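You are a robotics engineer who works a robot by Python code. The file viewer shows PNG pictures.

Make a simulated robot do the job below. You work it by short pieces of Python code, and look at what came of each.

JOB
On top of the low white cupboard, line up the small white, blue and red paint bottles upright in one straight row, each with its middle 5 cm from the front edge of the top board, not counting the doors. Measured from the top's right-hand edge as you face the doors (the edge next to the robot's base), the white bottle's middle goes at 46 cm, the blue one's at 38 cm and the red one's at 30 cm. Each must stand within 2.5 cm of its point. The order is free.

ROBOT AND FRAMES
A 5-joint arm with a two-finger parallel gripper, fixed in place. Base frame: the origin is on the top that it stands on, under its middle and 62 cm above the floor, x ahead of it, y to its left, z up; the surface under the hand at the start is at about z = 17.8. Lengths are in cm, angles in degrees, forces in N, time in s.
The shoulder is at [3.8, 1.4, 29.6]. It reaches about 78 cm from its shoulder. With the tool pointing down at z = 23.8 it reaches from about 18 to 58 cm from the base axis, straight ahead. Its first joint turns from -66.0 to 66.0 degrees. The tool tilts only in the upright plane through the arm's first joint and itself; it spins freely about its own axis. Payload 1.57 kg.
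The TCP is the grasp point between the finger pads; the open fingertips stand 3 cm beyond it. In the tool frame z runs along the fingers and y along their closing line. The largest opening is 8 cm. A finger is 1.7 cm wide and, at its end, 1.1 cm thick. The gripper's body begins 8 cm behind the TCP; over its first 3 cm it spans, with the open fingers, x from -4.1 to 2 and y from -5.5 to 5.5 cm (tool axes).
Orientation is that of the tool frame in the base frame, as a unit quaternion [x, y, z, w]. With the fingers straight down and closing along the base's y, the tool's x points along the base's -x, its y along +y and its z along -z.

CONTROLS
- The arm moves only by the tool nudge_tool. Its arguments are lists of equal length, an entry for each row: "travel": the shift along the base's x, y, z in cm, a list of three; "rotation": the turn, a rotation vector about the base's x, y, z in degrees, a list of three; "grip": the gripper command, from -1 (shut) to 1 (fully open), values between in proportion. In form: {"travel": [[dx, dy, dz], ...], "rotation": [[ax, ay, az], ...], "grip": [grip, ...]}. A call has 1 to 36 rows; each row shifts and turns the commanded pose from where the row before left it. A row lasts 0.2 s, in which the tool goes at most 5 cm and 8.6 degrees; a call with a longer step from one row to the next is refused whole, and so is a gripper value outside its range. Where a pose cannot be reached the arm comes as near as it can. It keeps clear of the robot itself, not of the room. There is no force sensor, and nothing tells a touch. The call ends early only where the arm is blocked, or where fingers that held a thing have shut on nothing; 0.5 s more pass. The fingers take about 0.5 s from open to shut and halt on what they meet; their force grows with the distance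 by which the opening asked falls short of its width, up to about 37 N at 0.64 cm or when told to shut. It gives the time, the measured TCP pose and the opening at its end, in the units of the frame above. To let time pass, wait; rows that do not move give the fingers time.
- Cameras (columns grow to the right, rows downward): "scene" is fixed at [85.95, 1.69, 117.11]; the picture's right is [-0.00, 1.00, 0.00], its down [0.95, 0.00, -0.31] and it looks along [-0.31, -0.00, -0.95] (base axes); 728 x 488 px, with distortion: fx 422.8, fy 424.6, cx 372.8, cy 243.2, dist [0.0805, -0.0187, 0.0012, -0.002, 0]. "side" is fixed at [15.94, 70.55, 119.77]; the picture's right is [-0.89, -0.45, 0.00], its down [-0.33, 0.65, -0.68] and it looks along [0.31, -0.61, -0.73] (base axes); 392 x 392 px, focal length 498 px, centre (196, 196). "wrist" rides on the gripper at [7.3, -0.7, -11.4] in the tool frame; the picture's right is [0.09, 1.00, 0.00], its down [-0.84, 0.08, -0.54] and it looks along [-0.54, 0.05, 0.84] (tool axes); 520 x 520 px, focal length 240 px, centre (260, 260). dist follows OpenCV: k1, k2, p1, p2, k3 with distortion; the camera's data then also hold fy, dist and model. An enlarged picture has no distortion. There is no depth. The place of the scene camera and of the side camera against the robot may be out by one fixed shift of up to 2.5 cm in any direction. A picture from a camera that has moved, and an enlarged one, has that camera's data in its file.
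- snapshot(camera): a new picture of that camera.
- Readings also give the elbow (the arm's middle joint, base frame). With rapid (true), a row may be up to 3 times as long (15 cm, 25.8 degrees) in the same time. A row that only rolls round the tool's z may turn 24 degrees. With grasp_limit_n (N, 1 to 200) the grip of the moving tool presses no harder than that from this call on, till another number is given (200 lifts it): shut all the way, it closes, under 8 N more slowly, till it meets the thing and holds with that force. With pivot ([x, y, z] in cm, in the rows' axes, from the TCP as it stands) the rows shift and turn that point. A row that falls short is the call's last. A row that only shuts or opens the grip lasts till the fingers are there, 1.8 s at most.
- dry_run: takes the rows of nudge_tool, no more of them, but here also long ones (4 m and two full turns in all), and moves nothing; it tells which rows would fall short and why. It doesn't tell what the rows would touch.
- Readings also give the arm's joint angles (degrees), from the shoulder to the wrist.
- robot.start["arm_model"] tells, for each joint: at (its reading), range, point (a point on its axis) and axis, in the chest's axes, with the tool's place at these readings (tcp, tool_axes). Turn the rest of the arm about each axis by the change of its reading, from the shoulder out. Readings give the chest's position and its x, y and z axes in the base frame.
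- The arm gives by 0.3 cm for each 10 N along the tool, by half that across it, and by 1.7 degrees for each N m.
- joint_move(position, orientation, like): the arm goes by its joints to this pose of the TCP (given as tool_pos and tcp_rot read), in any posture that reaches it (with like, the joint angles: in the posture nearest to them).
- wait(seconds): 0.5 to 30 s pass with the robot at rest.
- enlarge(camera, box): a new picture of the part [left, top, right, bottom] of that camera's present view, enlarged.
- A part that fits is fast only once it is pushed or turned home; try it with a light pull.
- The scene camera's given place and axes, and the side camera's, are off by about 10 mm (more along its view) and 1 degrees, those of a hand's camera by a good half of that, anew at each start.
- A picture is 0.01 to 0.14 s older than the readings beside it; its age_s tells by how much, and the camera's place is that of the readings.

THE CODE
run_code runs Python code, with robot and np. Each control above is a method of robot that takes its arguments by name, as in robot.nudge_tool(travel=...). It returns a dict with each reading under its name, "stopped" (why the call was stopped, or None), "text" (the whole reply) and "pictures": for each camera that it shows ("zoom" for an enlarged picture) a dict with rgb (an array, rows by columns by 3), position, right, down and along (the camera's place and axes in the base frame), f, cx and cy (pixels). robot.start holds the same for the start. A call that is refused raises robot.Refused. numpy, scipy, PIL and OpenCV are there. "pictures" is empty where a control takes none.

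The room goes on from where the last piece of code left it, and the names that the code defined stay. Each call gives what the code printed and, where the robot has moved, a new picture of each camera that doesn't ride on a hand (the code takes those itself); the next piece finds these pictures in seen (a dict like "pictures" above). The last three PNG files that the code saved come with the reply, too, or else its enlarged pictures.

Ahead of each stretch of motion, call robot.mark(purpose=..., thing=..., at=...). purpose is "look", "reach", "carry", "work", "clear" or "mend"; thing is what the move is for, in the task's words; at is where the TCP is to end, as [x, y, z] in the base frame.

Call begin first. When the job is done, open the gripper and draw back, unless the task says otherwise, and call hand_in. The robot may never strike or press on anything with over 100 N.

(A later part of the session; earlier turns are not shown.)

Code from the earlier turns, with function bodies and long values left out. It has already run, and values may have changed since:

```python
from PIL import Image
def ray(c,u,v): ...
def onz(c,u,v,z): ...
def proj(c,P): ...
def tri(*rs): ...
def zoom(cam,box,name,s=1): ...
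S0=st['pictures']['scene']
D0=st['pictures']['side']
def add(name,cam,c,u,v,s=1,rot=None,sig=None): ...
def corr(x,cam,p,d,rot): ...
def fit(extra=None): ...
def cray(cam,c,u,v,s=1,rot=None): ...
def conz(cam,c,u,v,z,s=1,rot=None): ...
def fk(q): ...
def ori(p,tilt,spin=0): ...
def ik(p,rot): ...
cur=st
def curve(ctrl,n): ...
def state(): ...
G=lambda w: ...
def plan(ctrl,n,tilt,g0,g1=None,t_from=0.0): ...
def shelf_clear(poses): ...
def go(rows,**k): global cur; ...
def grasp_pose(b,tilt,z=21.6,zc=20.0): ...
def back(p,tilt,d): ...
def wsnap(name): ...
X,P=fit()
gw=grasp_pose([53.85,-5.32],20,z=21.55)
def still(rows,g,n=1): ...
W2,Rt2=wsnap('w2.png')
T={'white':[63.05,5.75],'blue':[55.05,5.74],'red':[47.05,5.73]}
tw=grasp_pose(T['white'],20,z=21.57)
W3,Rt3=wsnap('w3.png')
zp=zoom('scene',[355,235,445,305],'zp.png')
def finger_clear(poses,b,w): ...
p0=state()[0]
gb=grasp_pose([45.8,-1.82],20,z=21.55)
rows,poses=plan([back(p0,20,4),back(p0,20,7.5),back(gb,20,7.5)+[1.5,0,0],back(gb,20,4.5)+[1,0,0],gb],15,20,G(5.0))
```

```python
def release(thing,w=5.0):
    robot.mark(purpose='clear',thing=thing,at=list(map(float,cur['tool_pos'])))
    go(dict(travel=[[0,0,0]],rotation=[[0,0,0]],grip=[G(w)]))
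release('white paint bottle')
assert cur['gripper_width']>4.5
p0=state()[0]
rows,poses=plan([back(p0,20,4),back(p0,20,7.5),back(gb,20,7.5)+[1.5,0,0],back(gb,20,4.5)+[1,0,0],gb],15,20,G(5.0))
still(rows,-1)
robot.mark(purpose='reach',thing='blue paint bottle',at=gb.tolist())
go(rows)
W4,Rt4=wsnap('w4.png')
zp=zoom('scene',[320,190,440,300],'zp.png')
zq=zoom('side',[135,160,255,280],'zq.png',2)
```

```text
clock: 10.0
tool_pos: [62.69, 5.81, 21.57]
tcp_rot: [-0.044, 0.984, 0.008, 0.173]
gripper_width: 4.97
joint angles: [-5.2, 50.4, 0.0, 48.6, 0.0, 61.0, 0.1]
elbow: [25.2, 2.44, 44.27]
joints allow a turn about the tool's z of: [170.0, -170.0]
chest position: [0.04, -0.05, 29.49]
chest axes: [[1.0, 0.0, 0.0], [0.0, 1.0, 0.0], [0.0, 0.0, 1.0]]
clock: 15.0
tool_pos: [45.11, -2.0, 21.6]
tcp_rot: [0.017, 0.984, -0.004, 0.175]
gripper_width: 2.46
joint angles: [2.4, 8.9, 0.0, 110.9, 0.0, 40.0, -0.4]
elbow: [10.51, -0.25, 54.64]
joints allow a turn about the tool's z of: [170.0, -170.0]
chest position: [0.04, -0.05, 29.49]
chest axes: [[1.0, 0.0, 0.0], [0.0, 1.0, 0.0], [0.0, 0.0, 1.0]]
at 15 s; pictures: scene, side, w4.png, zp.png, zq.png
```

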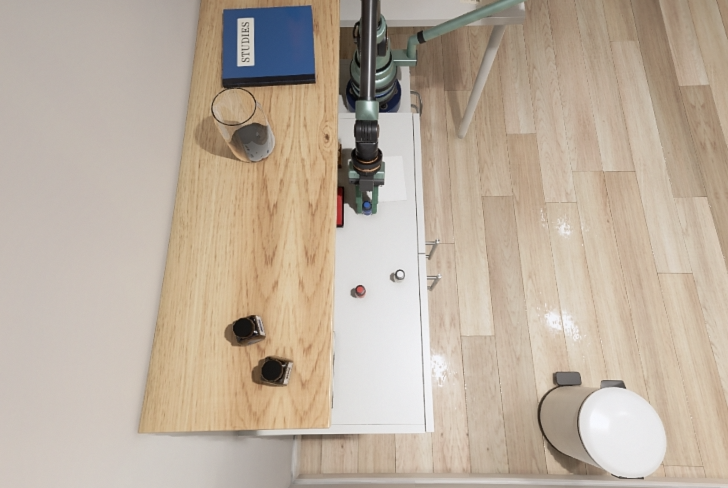

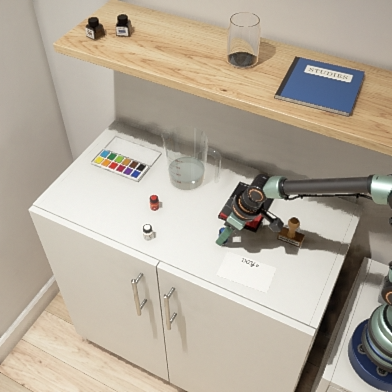

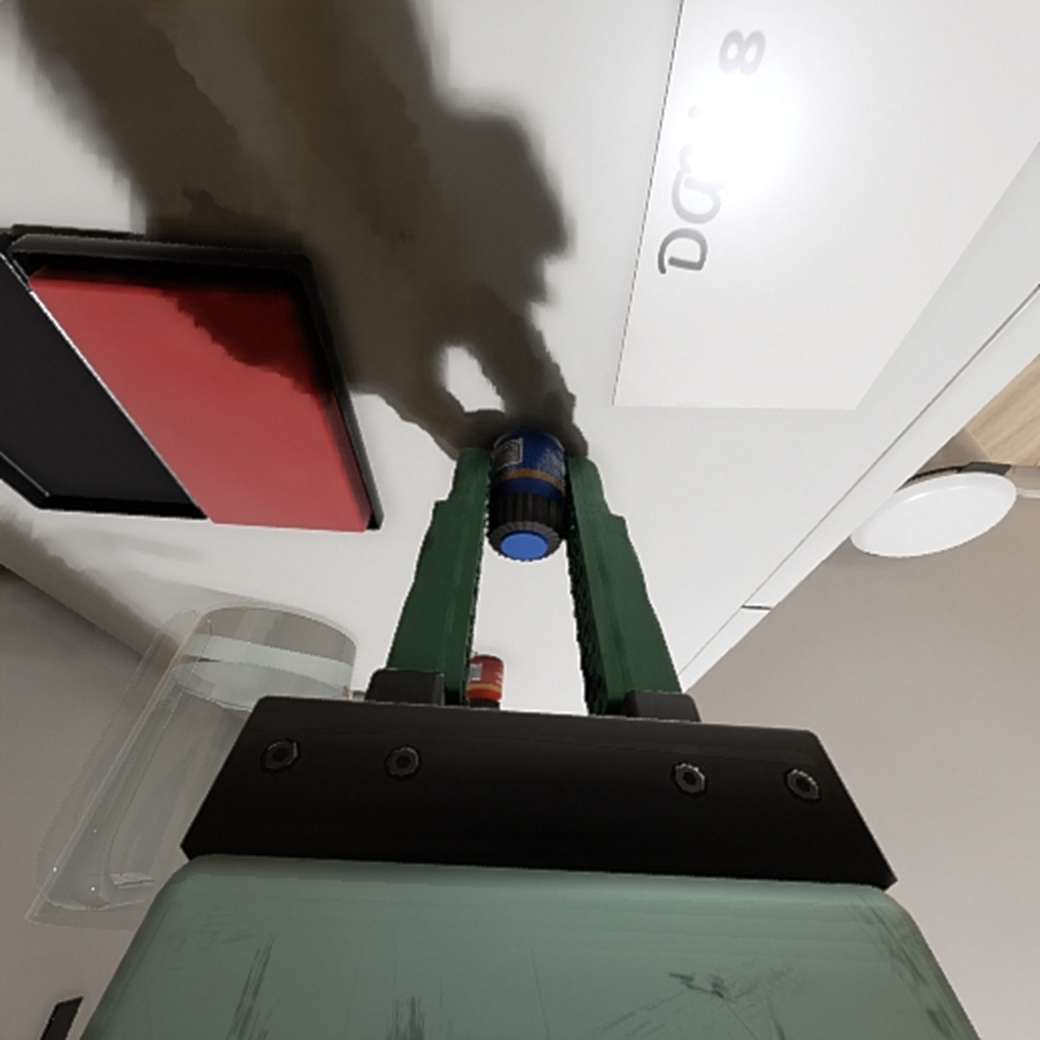

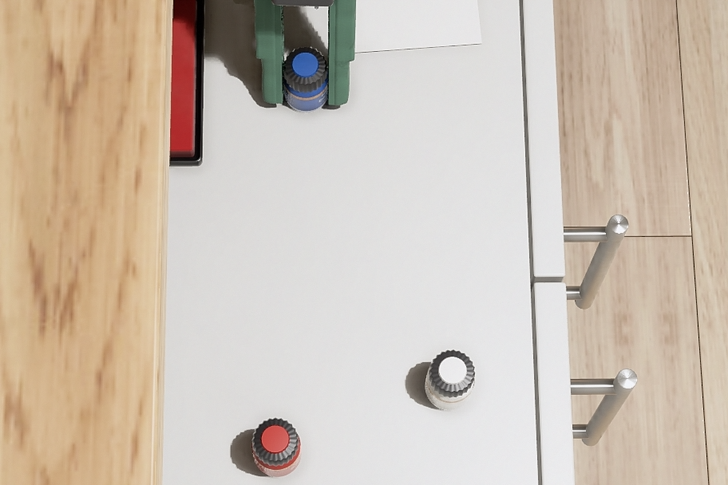

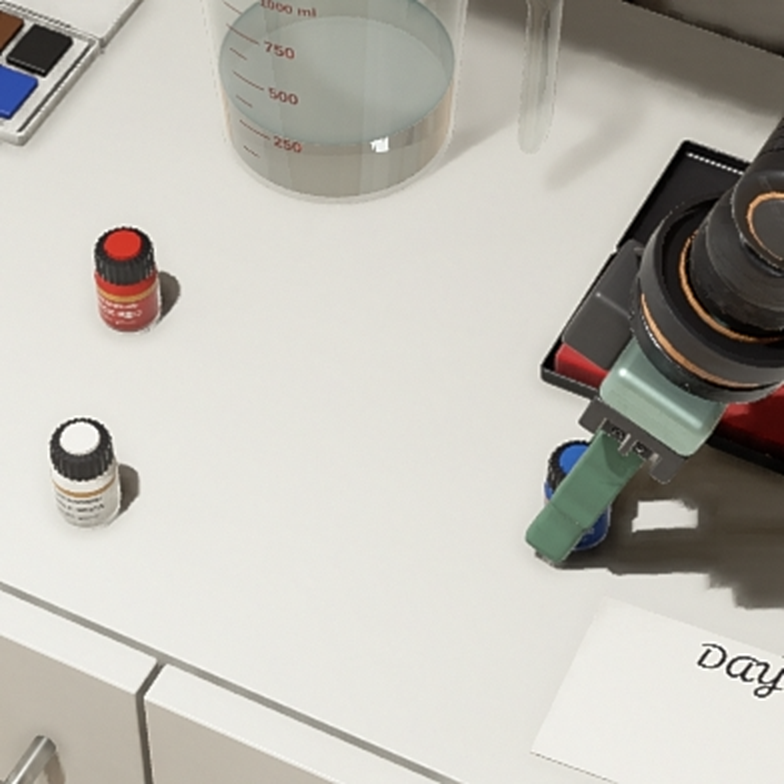

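```python
print('white',tri(cray('scene',zp,452.5,369.5),cray('side',zq,80,437,2)))
p0=state()[0]
tb=grasp_pose([54.85,5.6],20,z=21.58)
rows,poses=plan([p0+[0,0.3,4.5],tb+[0,0,5],tb],12,20,-1)
print(shelf_clear(poses))
robot.mark(purpose='carry',thing='blue paint bottle',at=tb.tolist())
go(rows)
W5,Rt5=wsnap('w5.png')
zp=zoom('scene',[320,190,440,300],'zp.png')
zq=zoom('side',[135,160,255,280],'zq.png',2)
```

```text
white (array([63.31,  6.07, 22.04]), [0.02, 0.02])
[5.58 5.61 5.73 5.97 6.33 6.81 7.41 8.07 8.68 9.11 9.3  9.35]
clock: 17.7
tool_pos: [54.35, 5.58, 21.48]
tcp_rot: [-0.048, 0.983, 0.009, 0.174]
gripper_width: 2.46
joint angles: [-5.9, 28.5, 0.0, 83.9, 0.0, 47.5, 0.3]
elbow: [18.53, 1.68, 51.21]
joints allow a turn about the tool's z of: [170.0, -170.0]
chest position: [0.04, -0.05, 29.49]
chest axes: [[1.0, 0.0, 0.0], [0.0, 1.0, 0.0], [0.0, 0.0, 1.0]]
at 18 s; pictures: scene, side, w5.png, zp.png, zq.png
```

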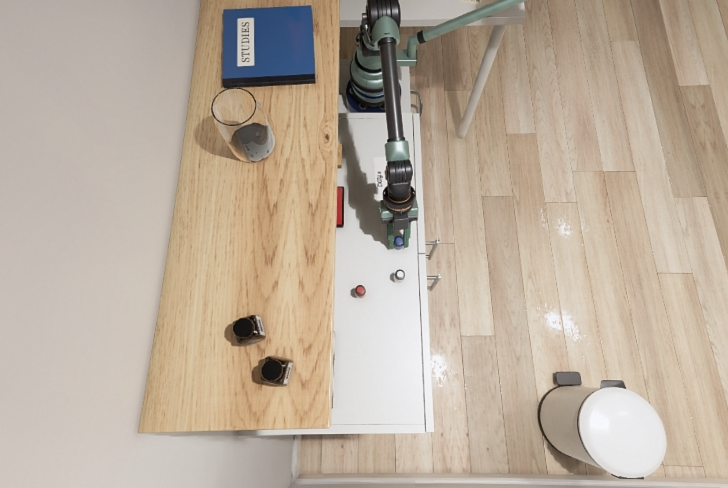

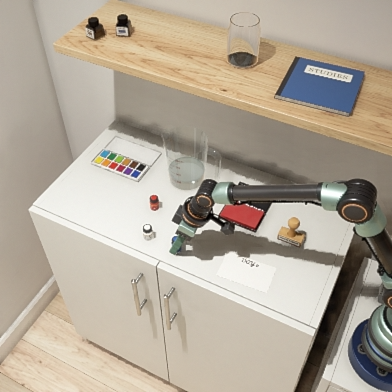

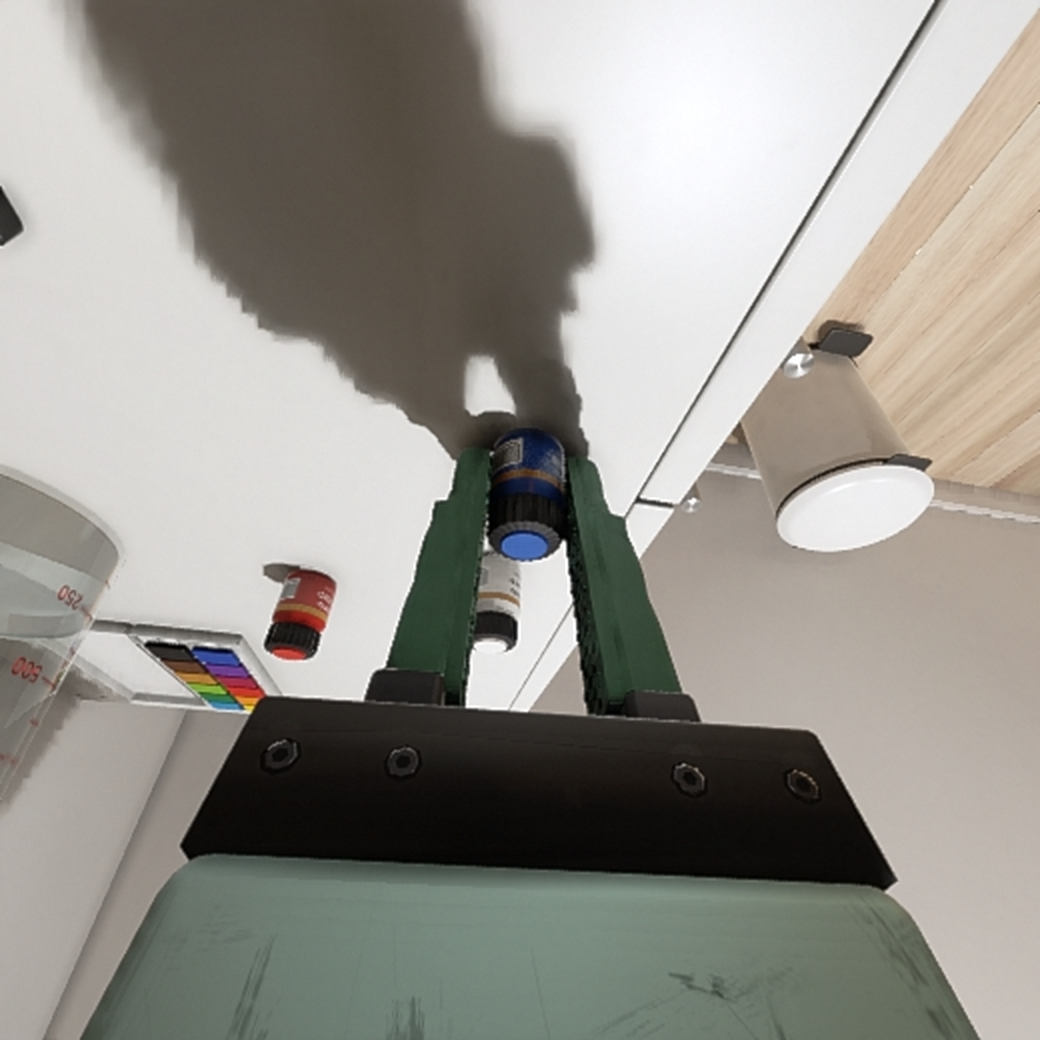

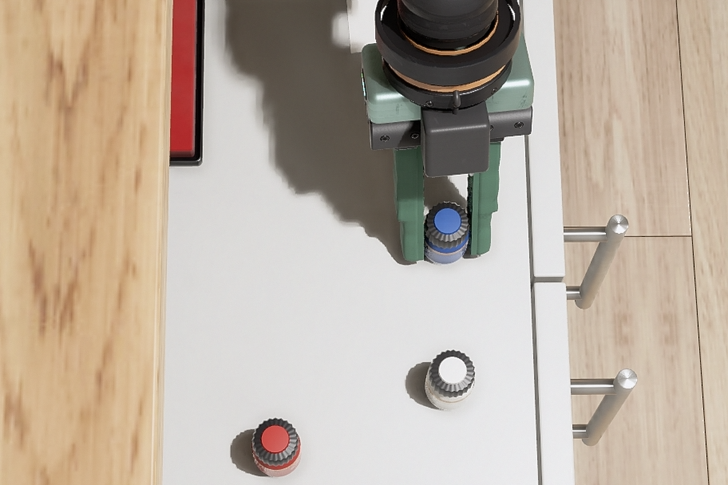

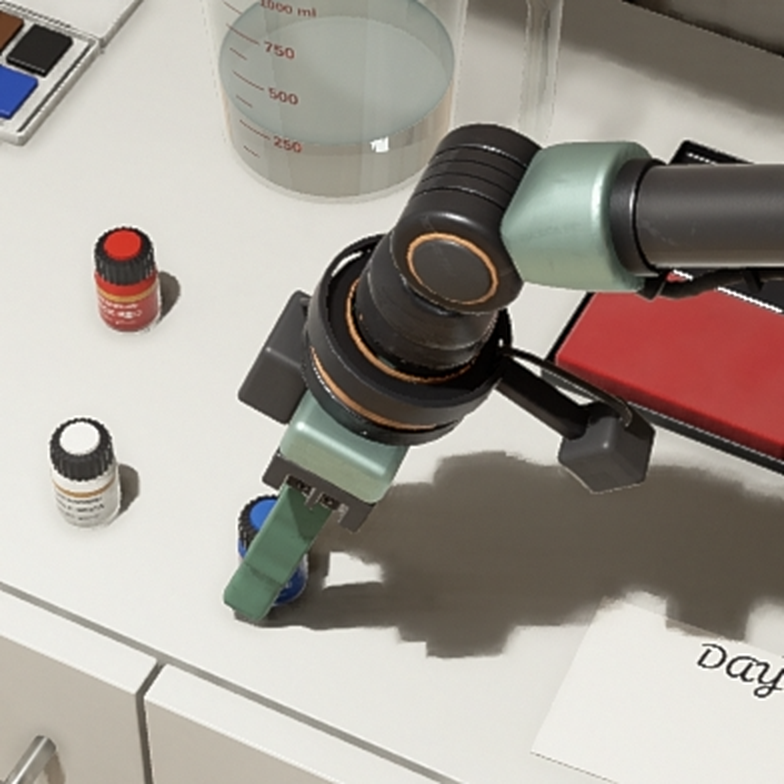

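```python
print('blue',conz('scene',zp,447,220.5,21.9),'red',conz('wrist',W5,289,654,21.9,2,Rt5))
print('jug base front',conz('wrist',W5,122,555,17.9,2,Rt5),conz('wrist',W4,355,648,17.9,2,Rt4))
p0=state()[0]
gr=grasp_pose([66.95,-3.33],30,z=21.5,zc=20.0)
def redplan():
    p0=state()[0]
    return plan([p0+[-0.4,0,4],p0+[0,0,7],back(gr,30,8.5),back(gr,30,4.5),gr],15,30,G(5.0),t_from=0.15)
rows,poses=redplan()
print(np.array([p for p,r in poses]))
print(shelf_clear(poses))
for b in ([55.1,5.8],[63.3,6],[66.95,-3.33]): print(finger_clear(poses,b,5))
print('cam',np.array([p+r.apply([7.3,-.7,-11.4]) for p,r in poses]))
print(robot.dry_run(**rows)['text'])
```

```text
blue [55.    5.95 21.9 ] red [67.19 -3.39 21.9 ]
jug base front [ 66.67 -12.58  17.9 ] [ 65.75 -12.32  17.9 ]
[[54.32  5.58 21.78]
 [54.25  5.58 22.64]
 [54.17  5.56 23.96]
 [54.24  5.43 25.66]
 [54.94  4.72 27.34]
 [56.33  3.23 28.17]
 [57.9   1.52 28.46]
 [59.54 -0.21 28.38]
 [61.21 -1.76 27.87]
 [62.76 -2.75 26.67]
 [63.94 -3.1  25.1 ]
 [64.84 -3.21 23.65]
 [65.5  -3.26 22.51]
 [65.93 -3.28 21.76]
 [66.09 -3.29 21.5 ]]
[ 9.34  9.21  9.04  8.85  8.66  8.58  8.28  8.12  8.37  9.18 10.23 11.21
 12.02 12.57 12.77]
[1.05 1.06 1.06 0.99 1.28 2.51 3.27 4.26 5.83 7.49 8.52 8.85 8.91 8.91
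 8.98]
[6.11 6.15 6.22 6.27 6.25 5.41 4.7  4.33 4.11 4.02 4.11 4.34 4.41 4.42
 4.42]
[10.45 10.48 10.54 10.52  9.95  8.57  7.09  5.77  4.42  2.95  1.55  1.18
  1.19  1.2   1.2 ]
cam [[43.67  3.82 29.98]
 [43.6   3.81 30.84]
 [43.53  3.79 32.16]
 [43.55  3.68 33.8 ]
 [44.08  3.11 35.3 ]
 [45.29  1.92 35.92]
 [46.67  0.54 35.98]
 [48.14 -0.85 35.68]
 [49.65 -2.12 34.94]
 [51.06 -2.93 33.52]
 [52.13 -3.22 31.74]
 [52.93 -3.32 30.12]
 [53.52 -3.36 28.85]
 [53.91 -3.38 28.02]
 [54.04 -3.39 27.72]]
every row is in reach
at 18 s; pictures: scene, side
```

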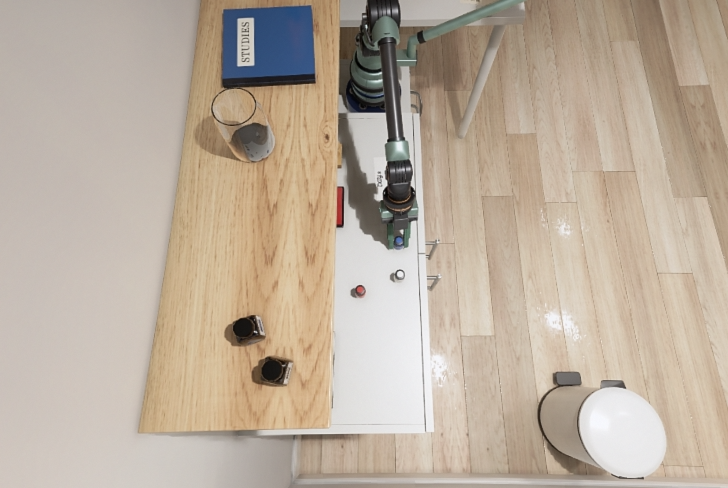

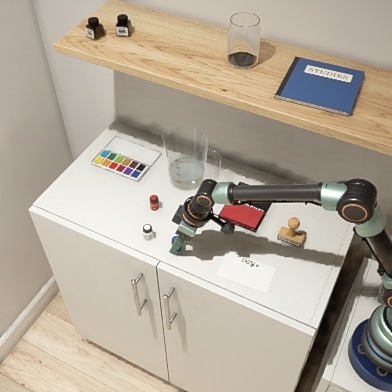

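```python
release('blue paint bottle')
assert cur['gripper_width']>4.5
p0=state()[0]
rows,poses=plan([p0+[-0.4,0,4.5],p0+[0,0,7.5],back(gr,30,8.5),back(gr,30,4.5),gr],15,30,G(5.0),t_from=0.15)
still(rows,-1)
robot.mark(purpose='reach',thing='red paint bottle',at=gr.tolist())
go(rows);print(state()[2:])
W6,Rt6=wsnap('w6.png')
zp=zoom('scene',[320,210,440,320],'zp.png')
zq=zoom('side',[120,150,240,270],'zq.png',2)
```

```text
clock: 18.2
tool_pos: [54.38, 5.54, 21.44]
tcp_rot: [-0.049, 0.984, 0.009, 0.173]
gripper_width: 4.96
joint angles: [-5.9, 28.6, 0.0, 84.1, 0.0, 47.3, 0.3]
elbow: [18.53, 1.68, 51.21]
joints allow a turn about the tool's z of: [170.0, -170.0]
chest position: [0.04, -0.05, 29.49]
chest axes: [[1.0, 0.0, 0.0], [0.0, 1.0, 0.0], [0.0, 0.0, 1.0]]
clock: 23.3
tool_pos: [66.08, -3.29, 21.66]
tcp_rot: [0.026, 0.966, -0.005, 0.257]
gripper_width: 2.49
joint angles: [2.8, 50.3, 0.0, 51.6, 0.0, 48.2, 0.3]
elbow: [25.39, -1.22, 44.23]
joints allow a turn about the tool's z of: [170.0, -170.0]
chest position: [0.04, -0.05, 29.49]
chest axes: [[1.0, 0.0, 0.0], [0.0, 1.0, 0.0], [0.0, 0.0, 1.0]]
(np.float64(29.791311643973113), np.float64(0.2588406327352938))
at 23 s; pictures: scene, side, w6.png, zp.png, zq.png
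```

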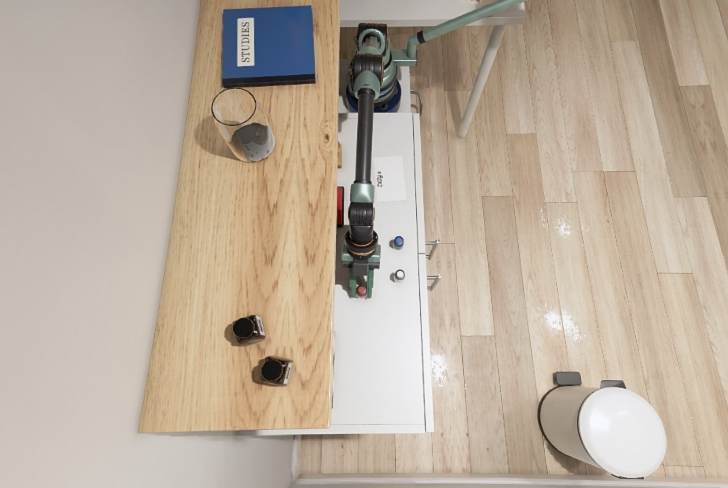

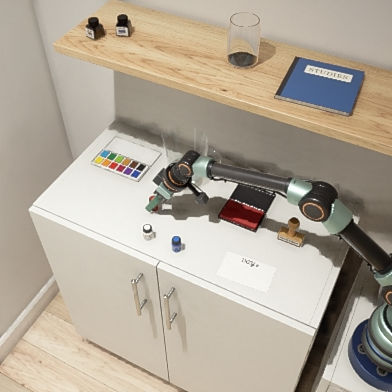

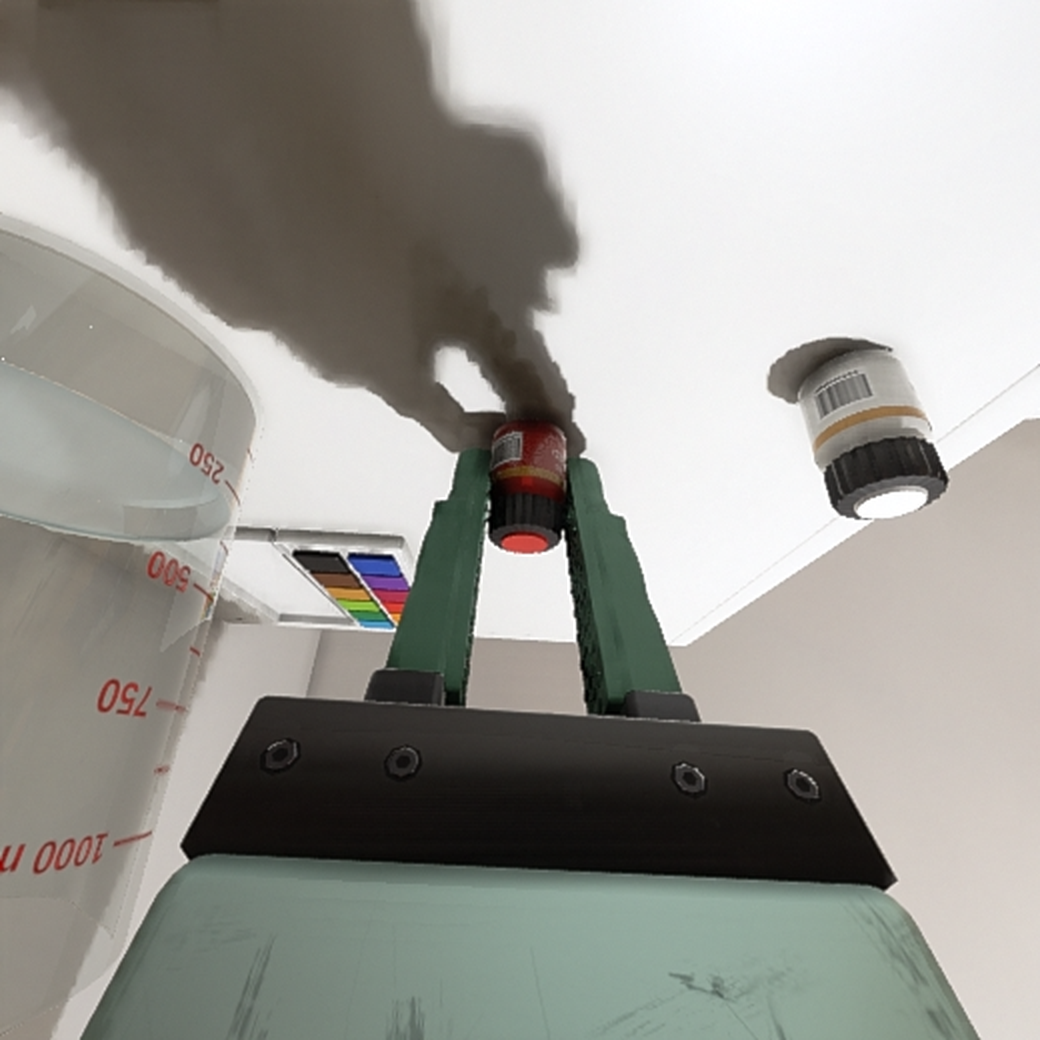

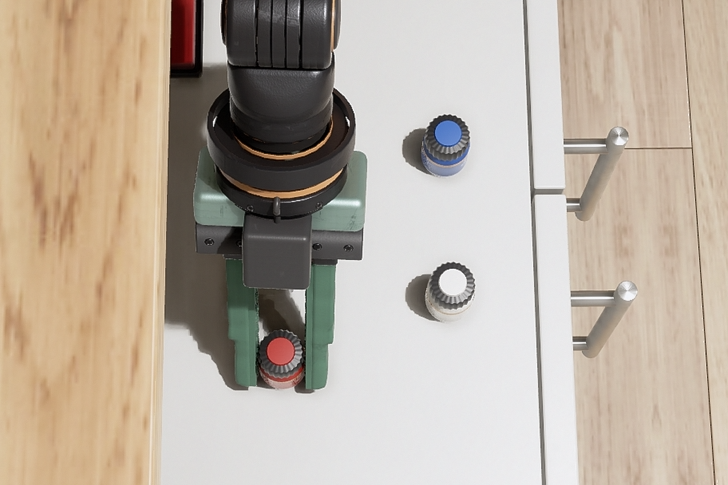

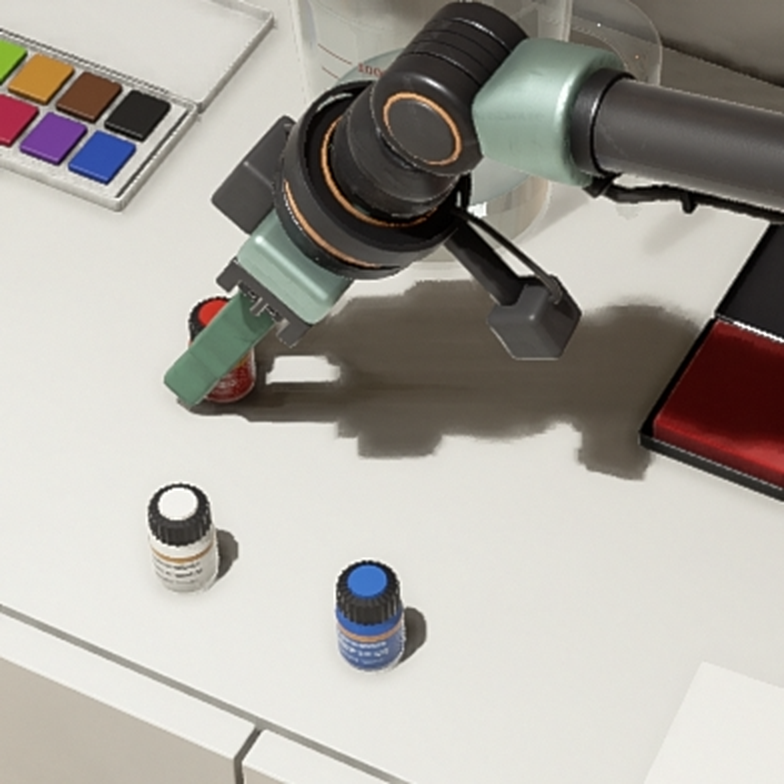

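```python
p0,_,tl,_=state()
trd=grasp_pose([47.05,5.55],tl,z=21.66)
rows,poses=plan([p0+[-0.7,0,5],[56,-1.3,28],trd+[1,-1.2,6],trd+[0,0,3],trd],16,tl,-1)
print(np.array([p for p,r in poses]));sc_=shelf_clear(poses);fc=finger_clear(poses,[55,5.8],2.5);print(sc_,fc)
d=robot.dry_run(**rows)['text'];print(d)
assert sc_.min()>5.8 and fc.min()>2 and 'every row' in d
robot.mark(purpose='carry',thing='red paint bottle',at=trd.tolist())
go(rows);print(state()[2:])
W7,Rt7=wsnap('w7.png')
zp=zoom('scene',[330,180,450,290],'zp.png')
zq=zoom('side',[130,175,250,295],'zq.png',2)
```

```text
[[66.03 -3.29 21.98]
 [65.81 -3.27 22.86]
 [65.24 -3.18 24.14]
 [64.06 -2.94 25.51]
 [62.23 -2.51 26.59]
 [59.99 -1.9  27.23]
 [57.54 -1.12 27.55]
 [55.06 -0.15 27.71]
 [52.65  1.   27.73]
 [50.4   2.27 27.54]
 [48.43  3.55 27.01]
 [46.97  4.65 25.87]
 [46.32  5.22 24.28]
 [46.14  5.4  22.89]
 [46.11  5.44 21.98]
 [46.11  5.44 21.66]]
[12.57 12.05 11.15  9.92  8.67  7.72  7.14  6.66  6.48  6.47  6.54  6.63
  6.74  6.85  6.92  6.94] [ 9.81  9.88 10.01  9.67  8.58  6.92  5.01  3.57  3.15  3.21  3.74  4.41
  5.02  5.25  5.35  5.37]
every row is in reach
clock: 26.9
tool_pos: [46.06, 5.44, 21.73]
tcp_rot: [-0.06, 0.964, 0.014, 0.258]
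gripper_width: 2.45
joint angles: [-6.8, 6.1, 0.0, 117.3, 0.0, 26.7, -0.1]
elbow: [8.96, 1.13, 55.09]
joints allow a turn about the tool's z of: [170.0, -170.0]
chest position: [0.04, -0.05, 29.49]
chest axes: [[1.0, 0.0, 0.0], [0.0, 1.0, 0.0], [0.0, 0.0, 1.0]]
(np.float64(29.953121427214473), np.float64(-0.39636506733446836))
at 27 s; pictures: scene, side, w7.png, zp.png, zq.png
```

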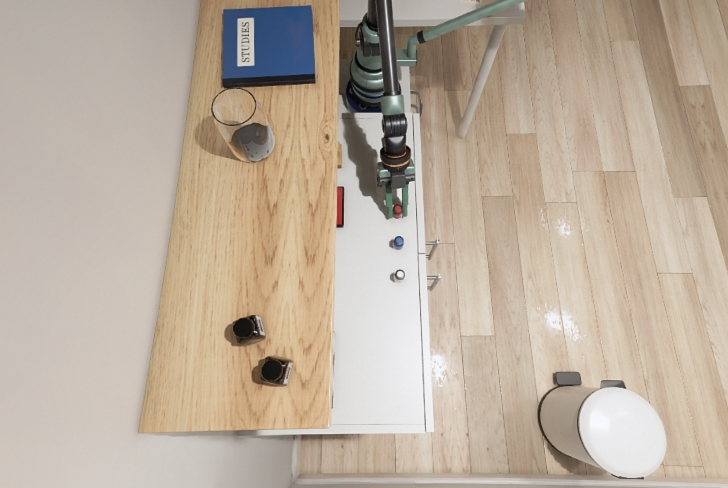

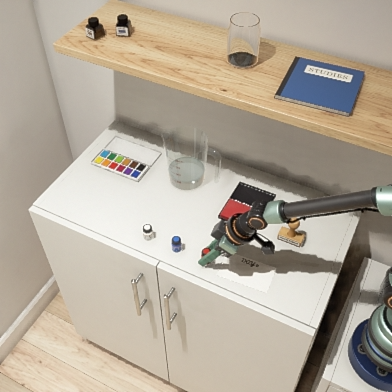

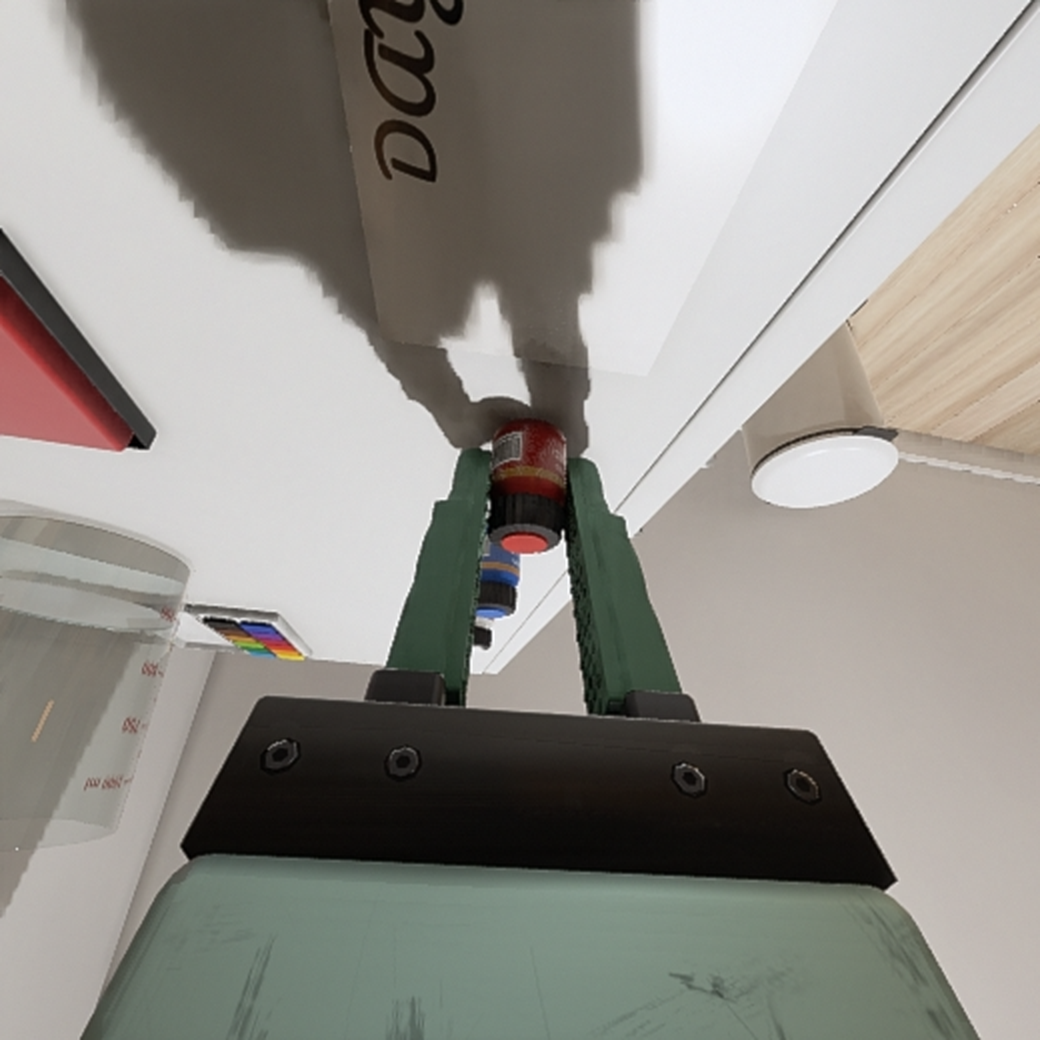

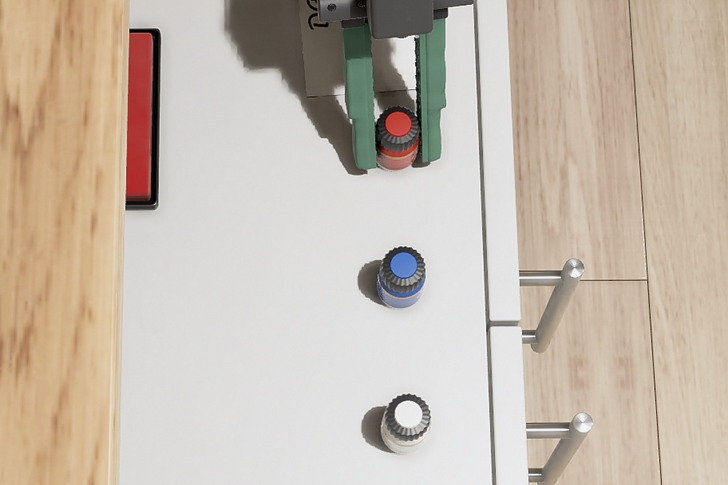

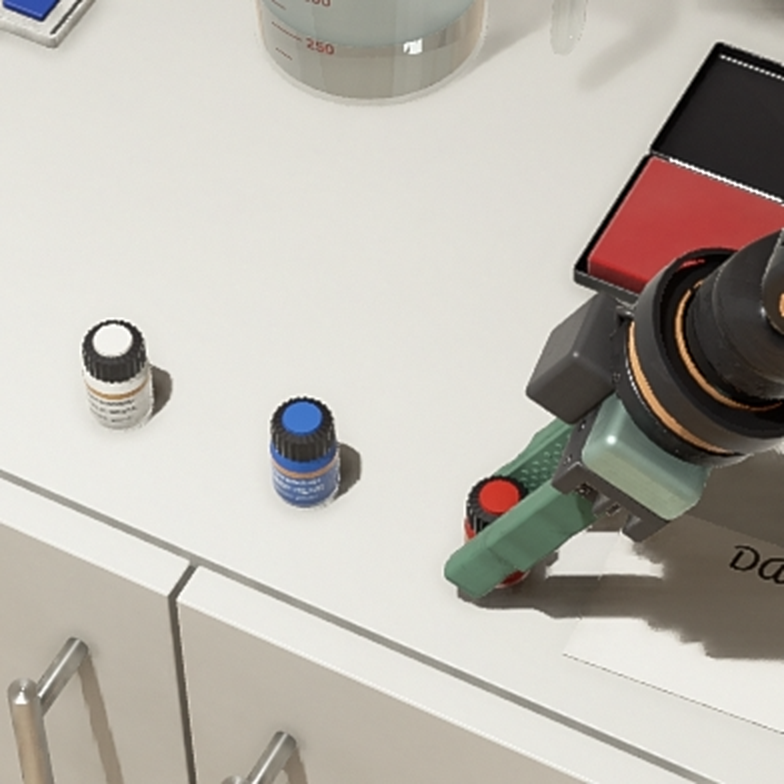

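```python
m={n:tri(cray('scene',zp,*a),cray('side',zq,*b,2))[0] for n,a,b in [('red',(398.5,123.5),(498,495)),('blue',(404,265),(302,416)),('white',(408.5,413.5),(112,339))]}
print(m)
assert abs(m['red'][2]-m['blue'][2])<0.25
p0,_,tl,_=state()
end=np.array([40.5,6.5,33.5])
def outplan(): 
    rows,poses=plan([back(p0,tl,5),back(p0,tl,9),end],9,20,G(5.0),1,t_from=0.3);return rows,poses
rows,poses=outplan();sc_=shelf_clear(poses);print(sc_,finger_clear(poses,m['red'],5));d=robot.dry_run(**rows)['text'];print(d)
assert sc_.min()>5.7 and 'every row' in d
release('red paint bottle')
assert cur['gripper_width']>4.5
rows,poses=outplan()
robot.mark(purpose='clear',thing='red paint bottle',at=end.tolist())
go(rows)
zp=zoom('scene',[330,180,450,290],'zp.png')
zq=zoom('side',[130,175,250,295],'zq.png',2)
```

```text
{'red': array([46.88,  5.88, 22.12]), 'blue': array([55.08,  6.  , 22.07]), 'white': array([63.33,  6.08, 22.05])}
[6.86 6.7  6.5  6.35 6.26 6.23 6.24 6.28 6.3 ] [0.86 0.86 0.87 1.4  3.18 5.16 6.92 8.35 9.26]
every row is in reach
clock: 27.7
tool_pos: [46.06, 5.43, 21.73]
tcp_rot: [-0.06, 0.965, 0.014, 0.257]
gripper_width: 4.96
joint angles: [-6.8, 6.1, 0.0, 117.3, 0.0, 26.8, -0.1]
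elbow: [8.99, 0.93, 55.09]
joints allow a turn about the tool's z of: [170.0, -170.0]
chest position: [0.04, -0.05, 29.49]
chest axes: [[1.0, 0.0, 0.0], [0.0, 1.0, 0.0], [0.0, 0.0, 1.0]]
clock: 30.0
tool_pos: [40.38, 6.57, 33.4]
tcp_rot: [-0.076, 0.982, 0.013, 0.173]
gripper_width: 7.98
joint angles: [-9.2, -6.7, 0.0, 104.9, 0.0, 61.9, 0.4]
elbow: [3.25, 0.56, 55.66]
joints allow a turn about the tool's z of: [170.0, -170.0]
chest position: [0.04, -0.05, 29.49]
chest axes: [[1.0, 0.0, 0.0], [0.0, 1.0, 0.0], [0.0, 0.0, 1.0]]
at 30 s; pictures: scene, side, zp.png, zq.png
```

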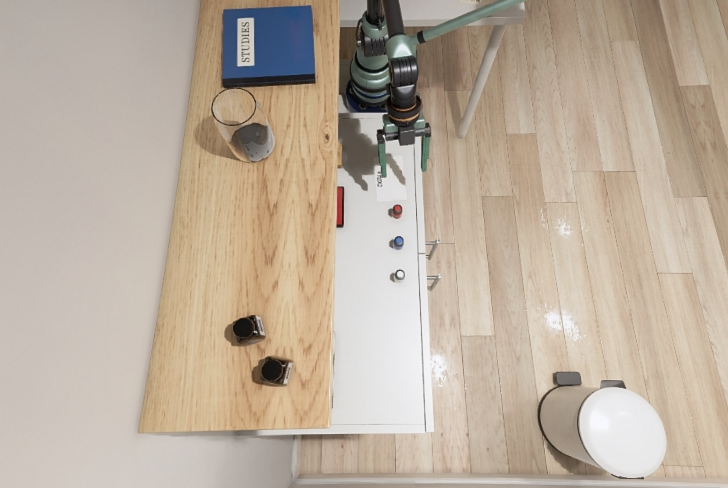

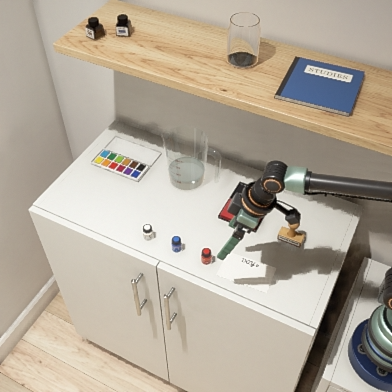

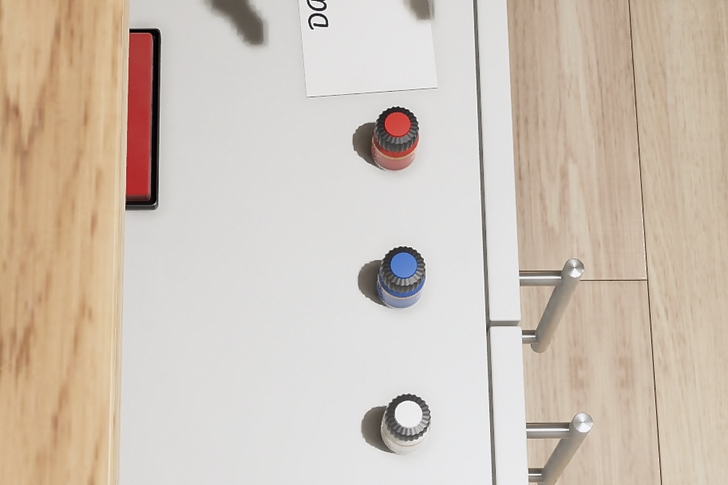

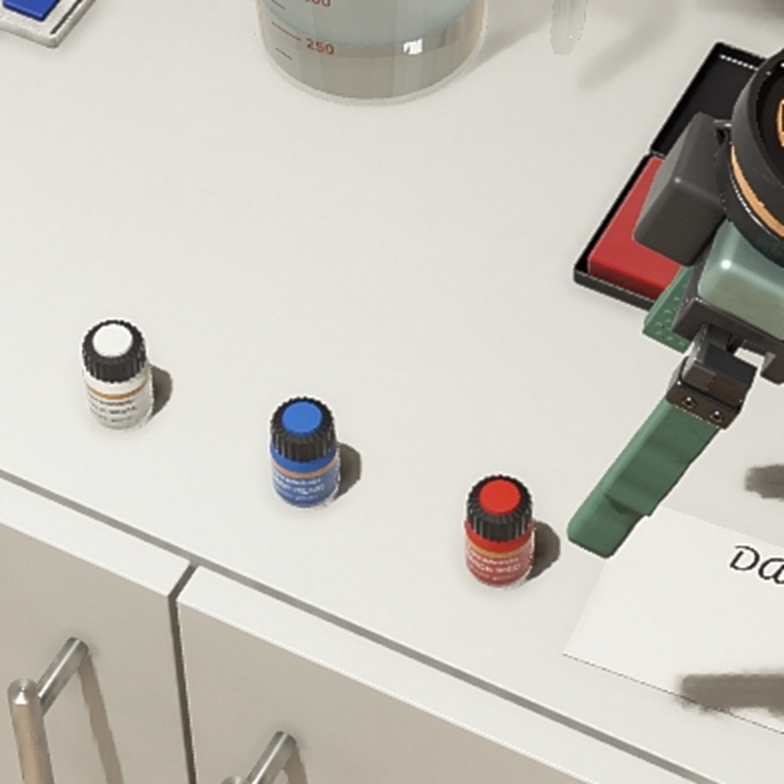

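```python
e=(P['far']-P['near'])[:2];e/=np.linalg.norm(e);nn=np.array([e[1],-e[0]])
for n,a,b in [('red',(397,124),(498,495)),('blue',(404,265),(302,416)),('white',(408.5,413.5),(112,339))]:
    q=tri(cray('scene',zp,*a),cray('side',zq,*b,2))[0];d=(q-P['near'])[:2];print(n,'from right edge %.1f, from front %.1f'%(d@e,d@nn))
for k,c in (('scene',S0),('side',D0)):
    now=robot.snapshot(camera=k)['pictures'][k]['rgb']
    Image.fromarray(np.clip(np.abs(now.astype(int)-c['rgb'])*3,0,255).astype(np.uint8)).save(k+'_diff.png')
```

```text
red from right edge 30.0, from front 4.9
blue from right edge 38.2, from front 4.8
white from right edge 46.4, from front 4.7
at 30 s; pictures: scene_diff.png, side_diff.png
```

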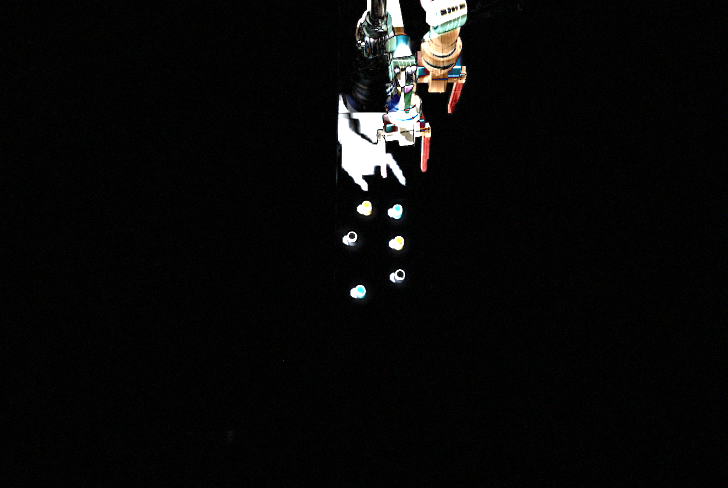

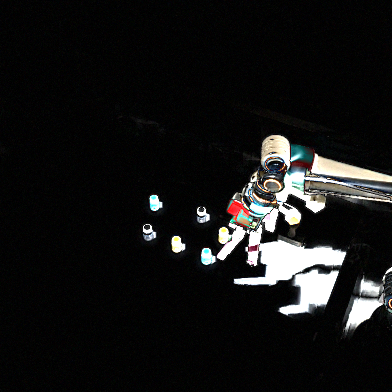

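Request:
hand_in()

```text
Handed in.
```

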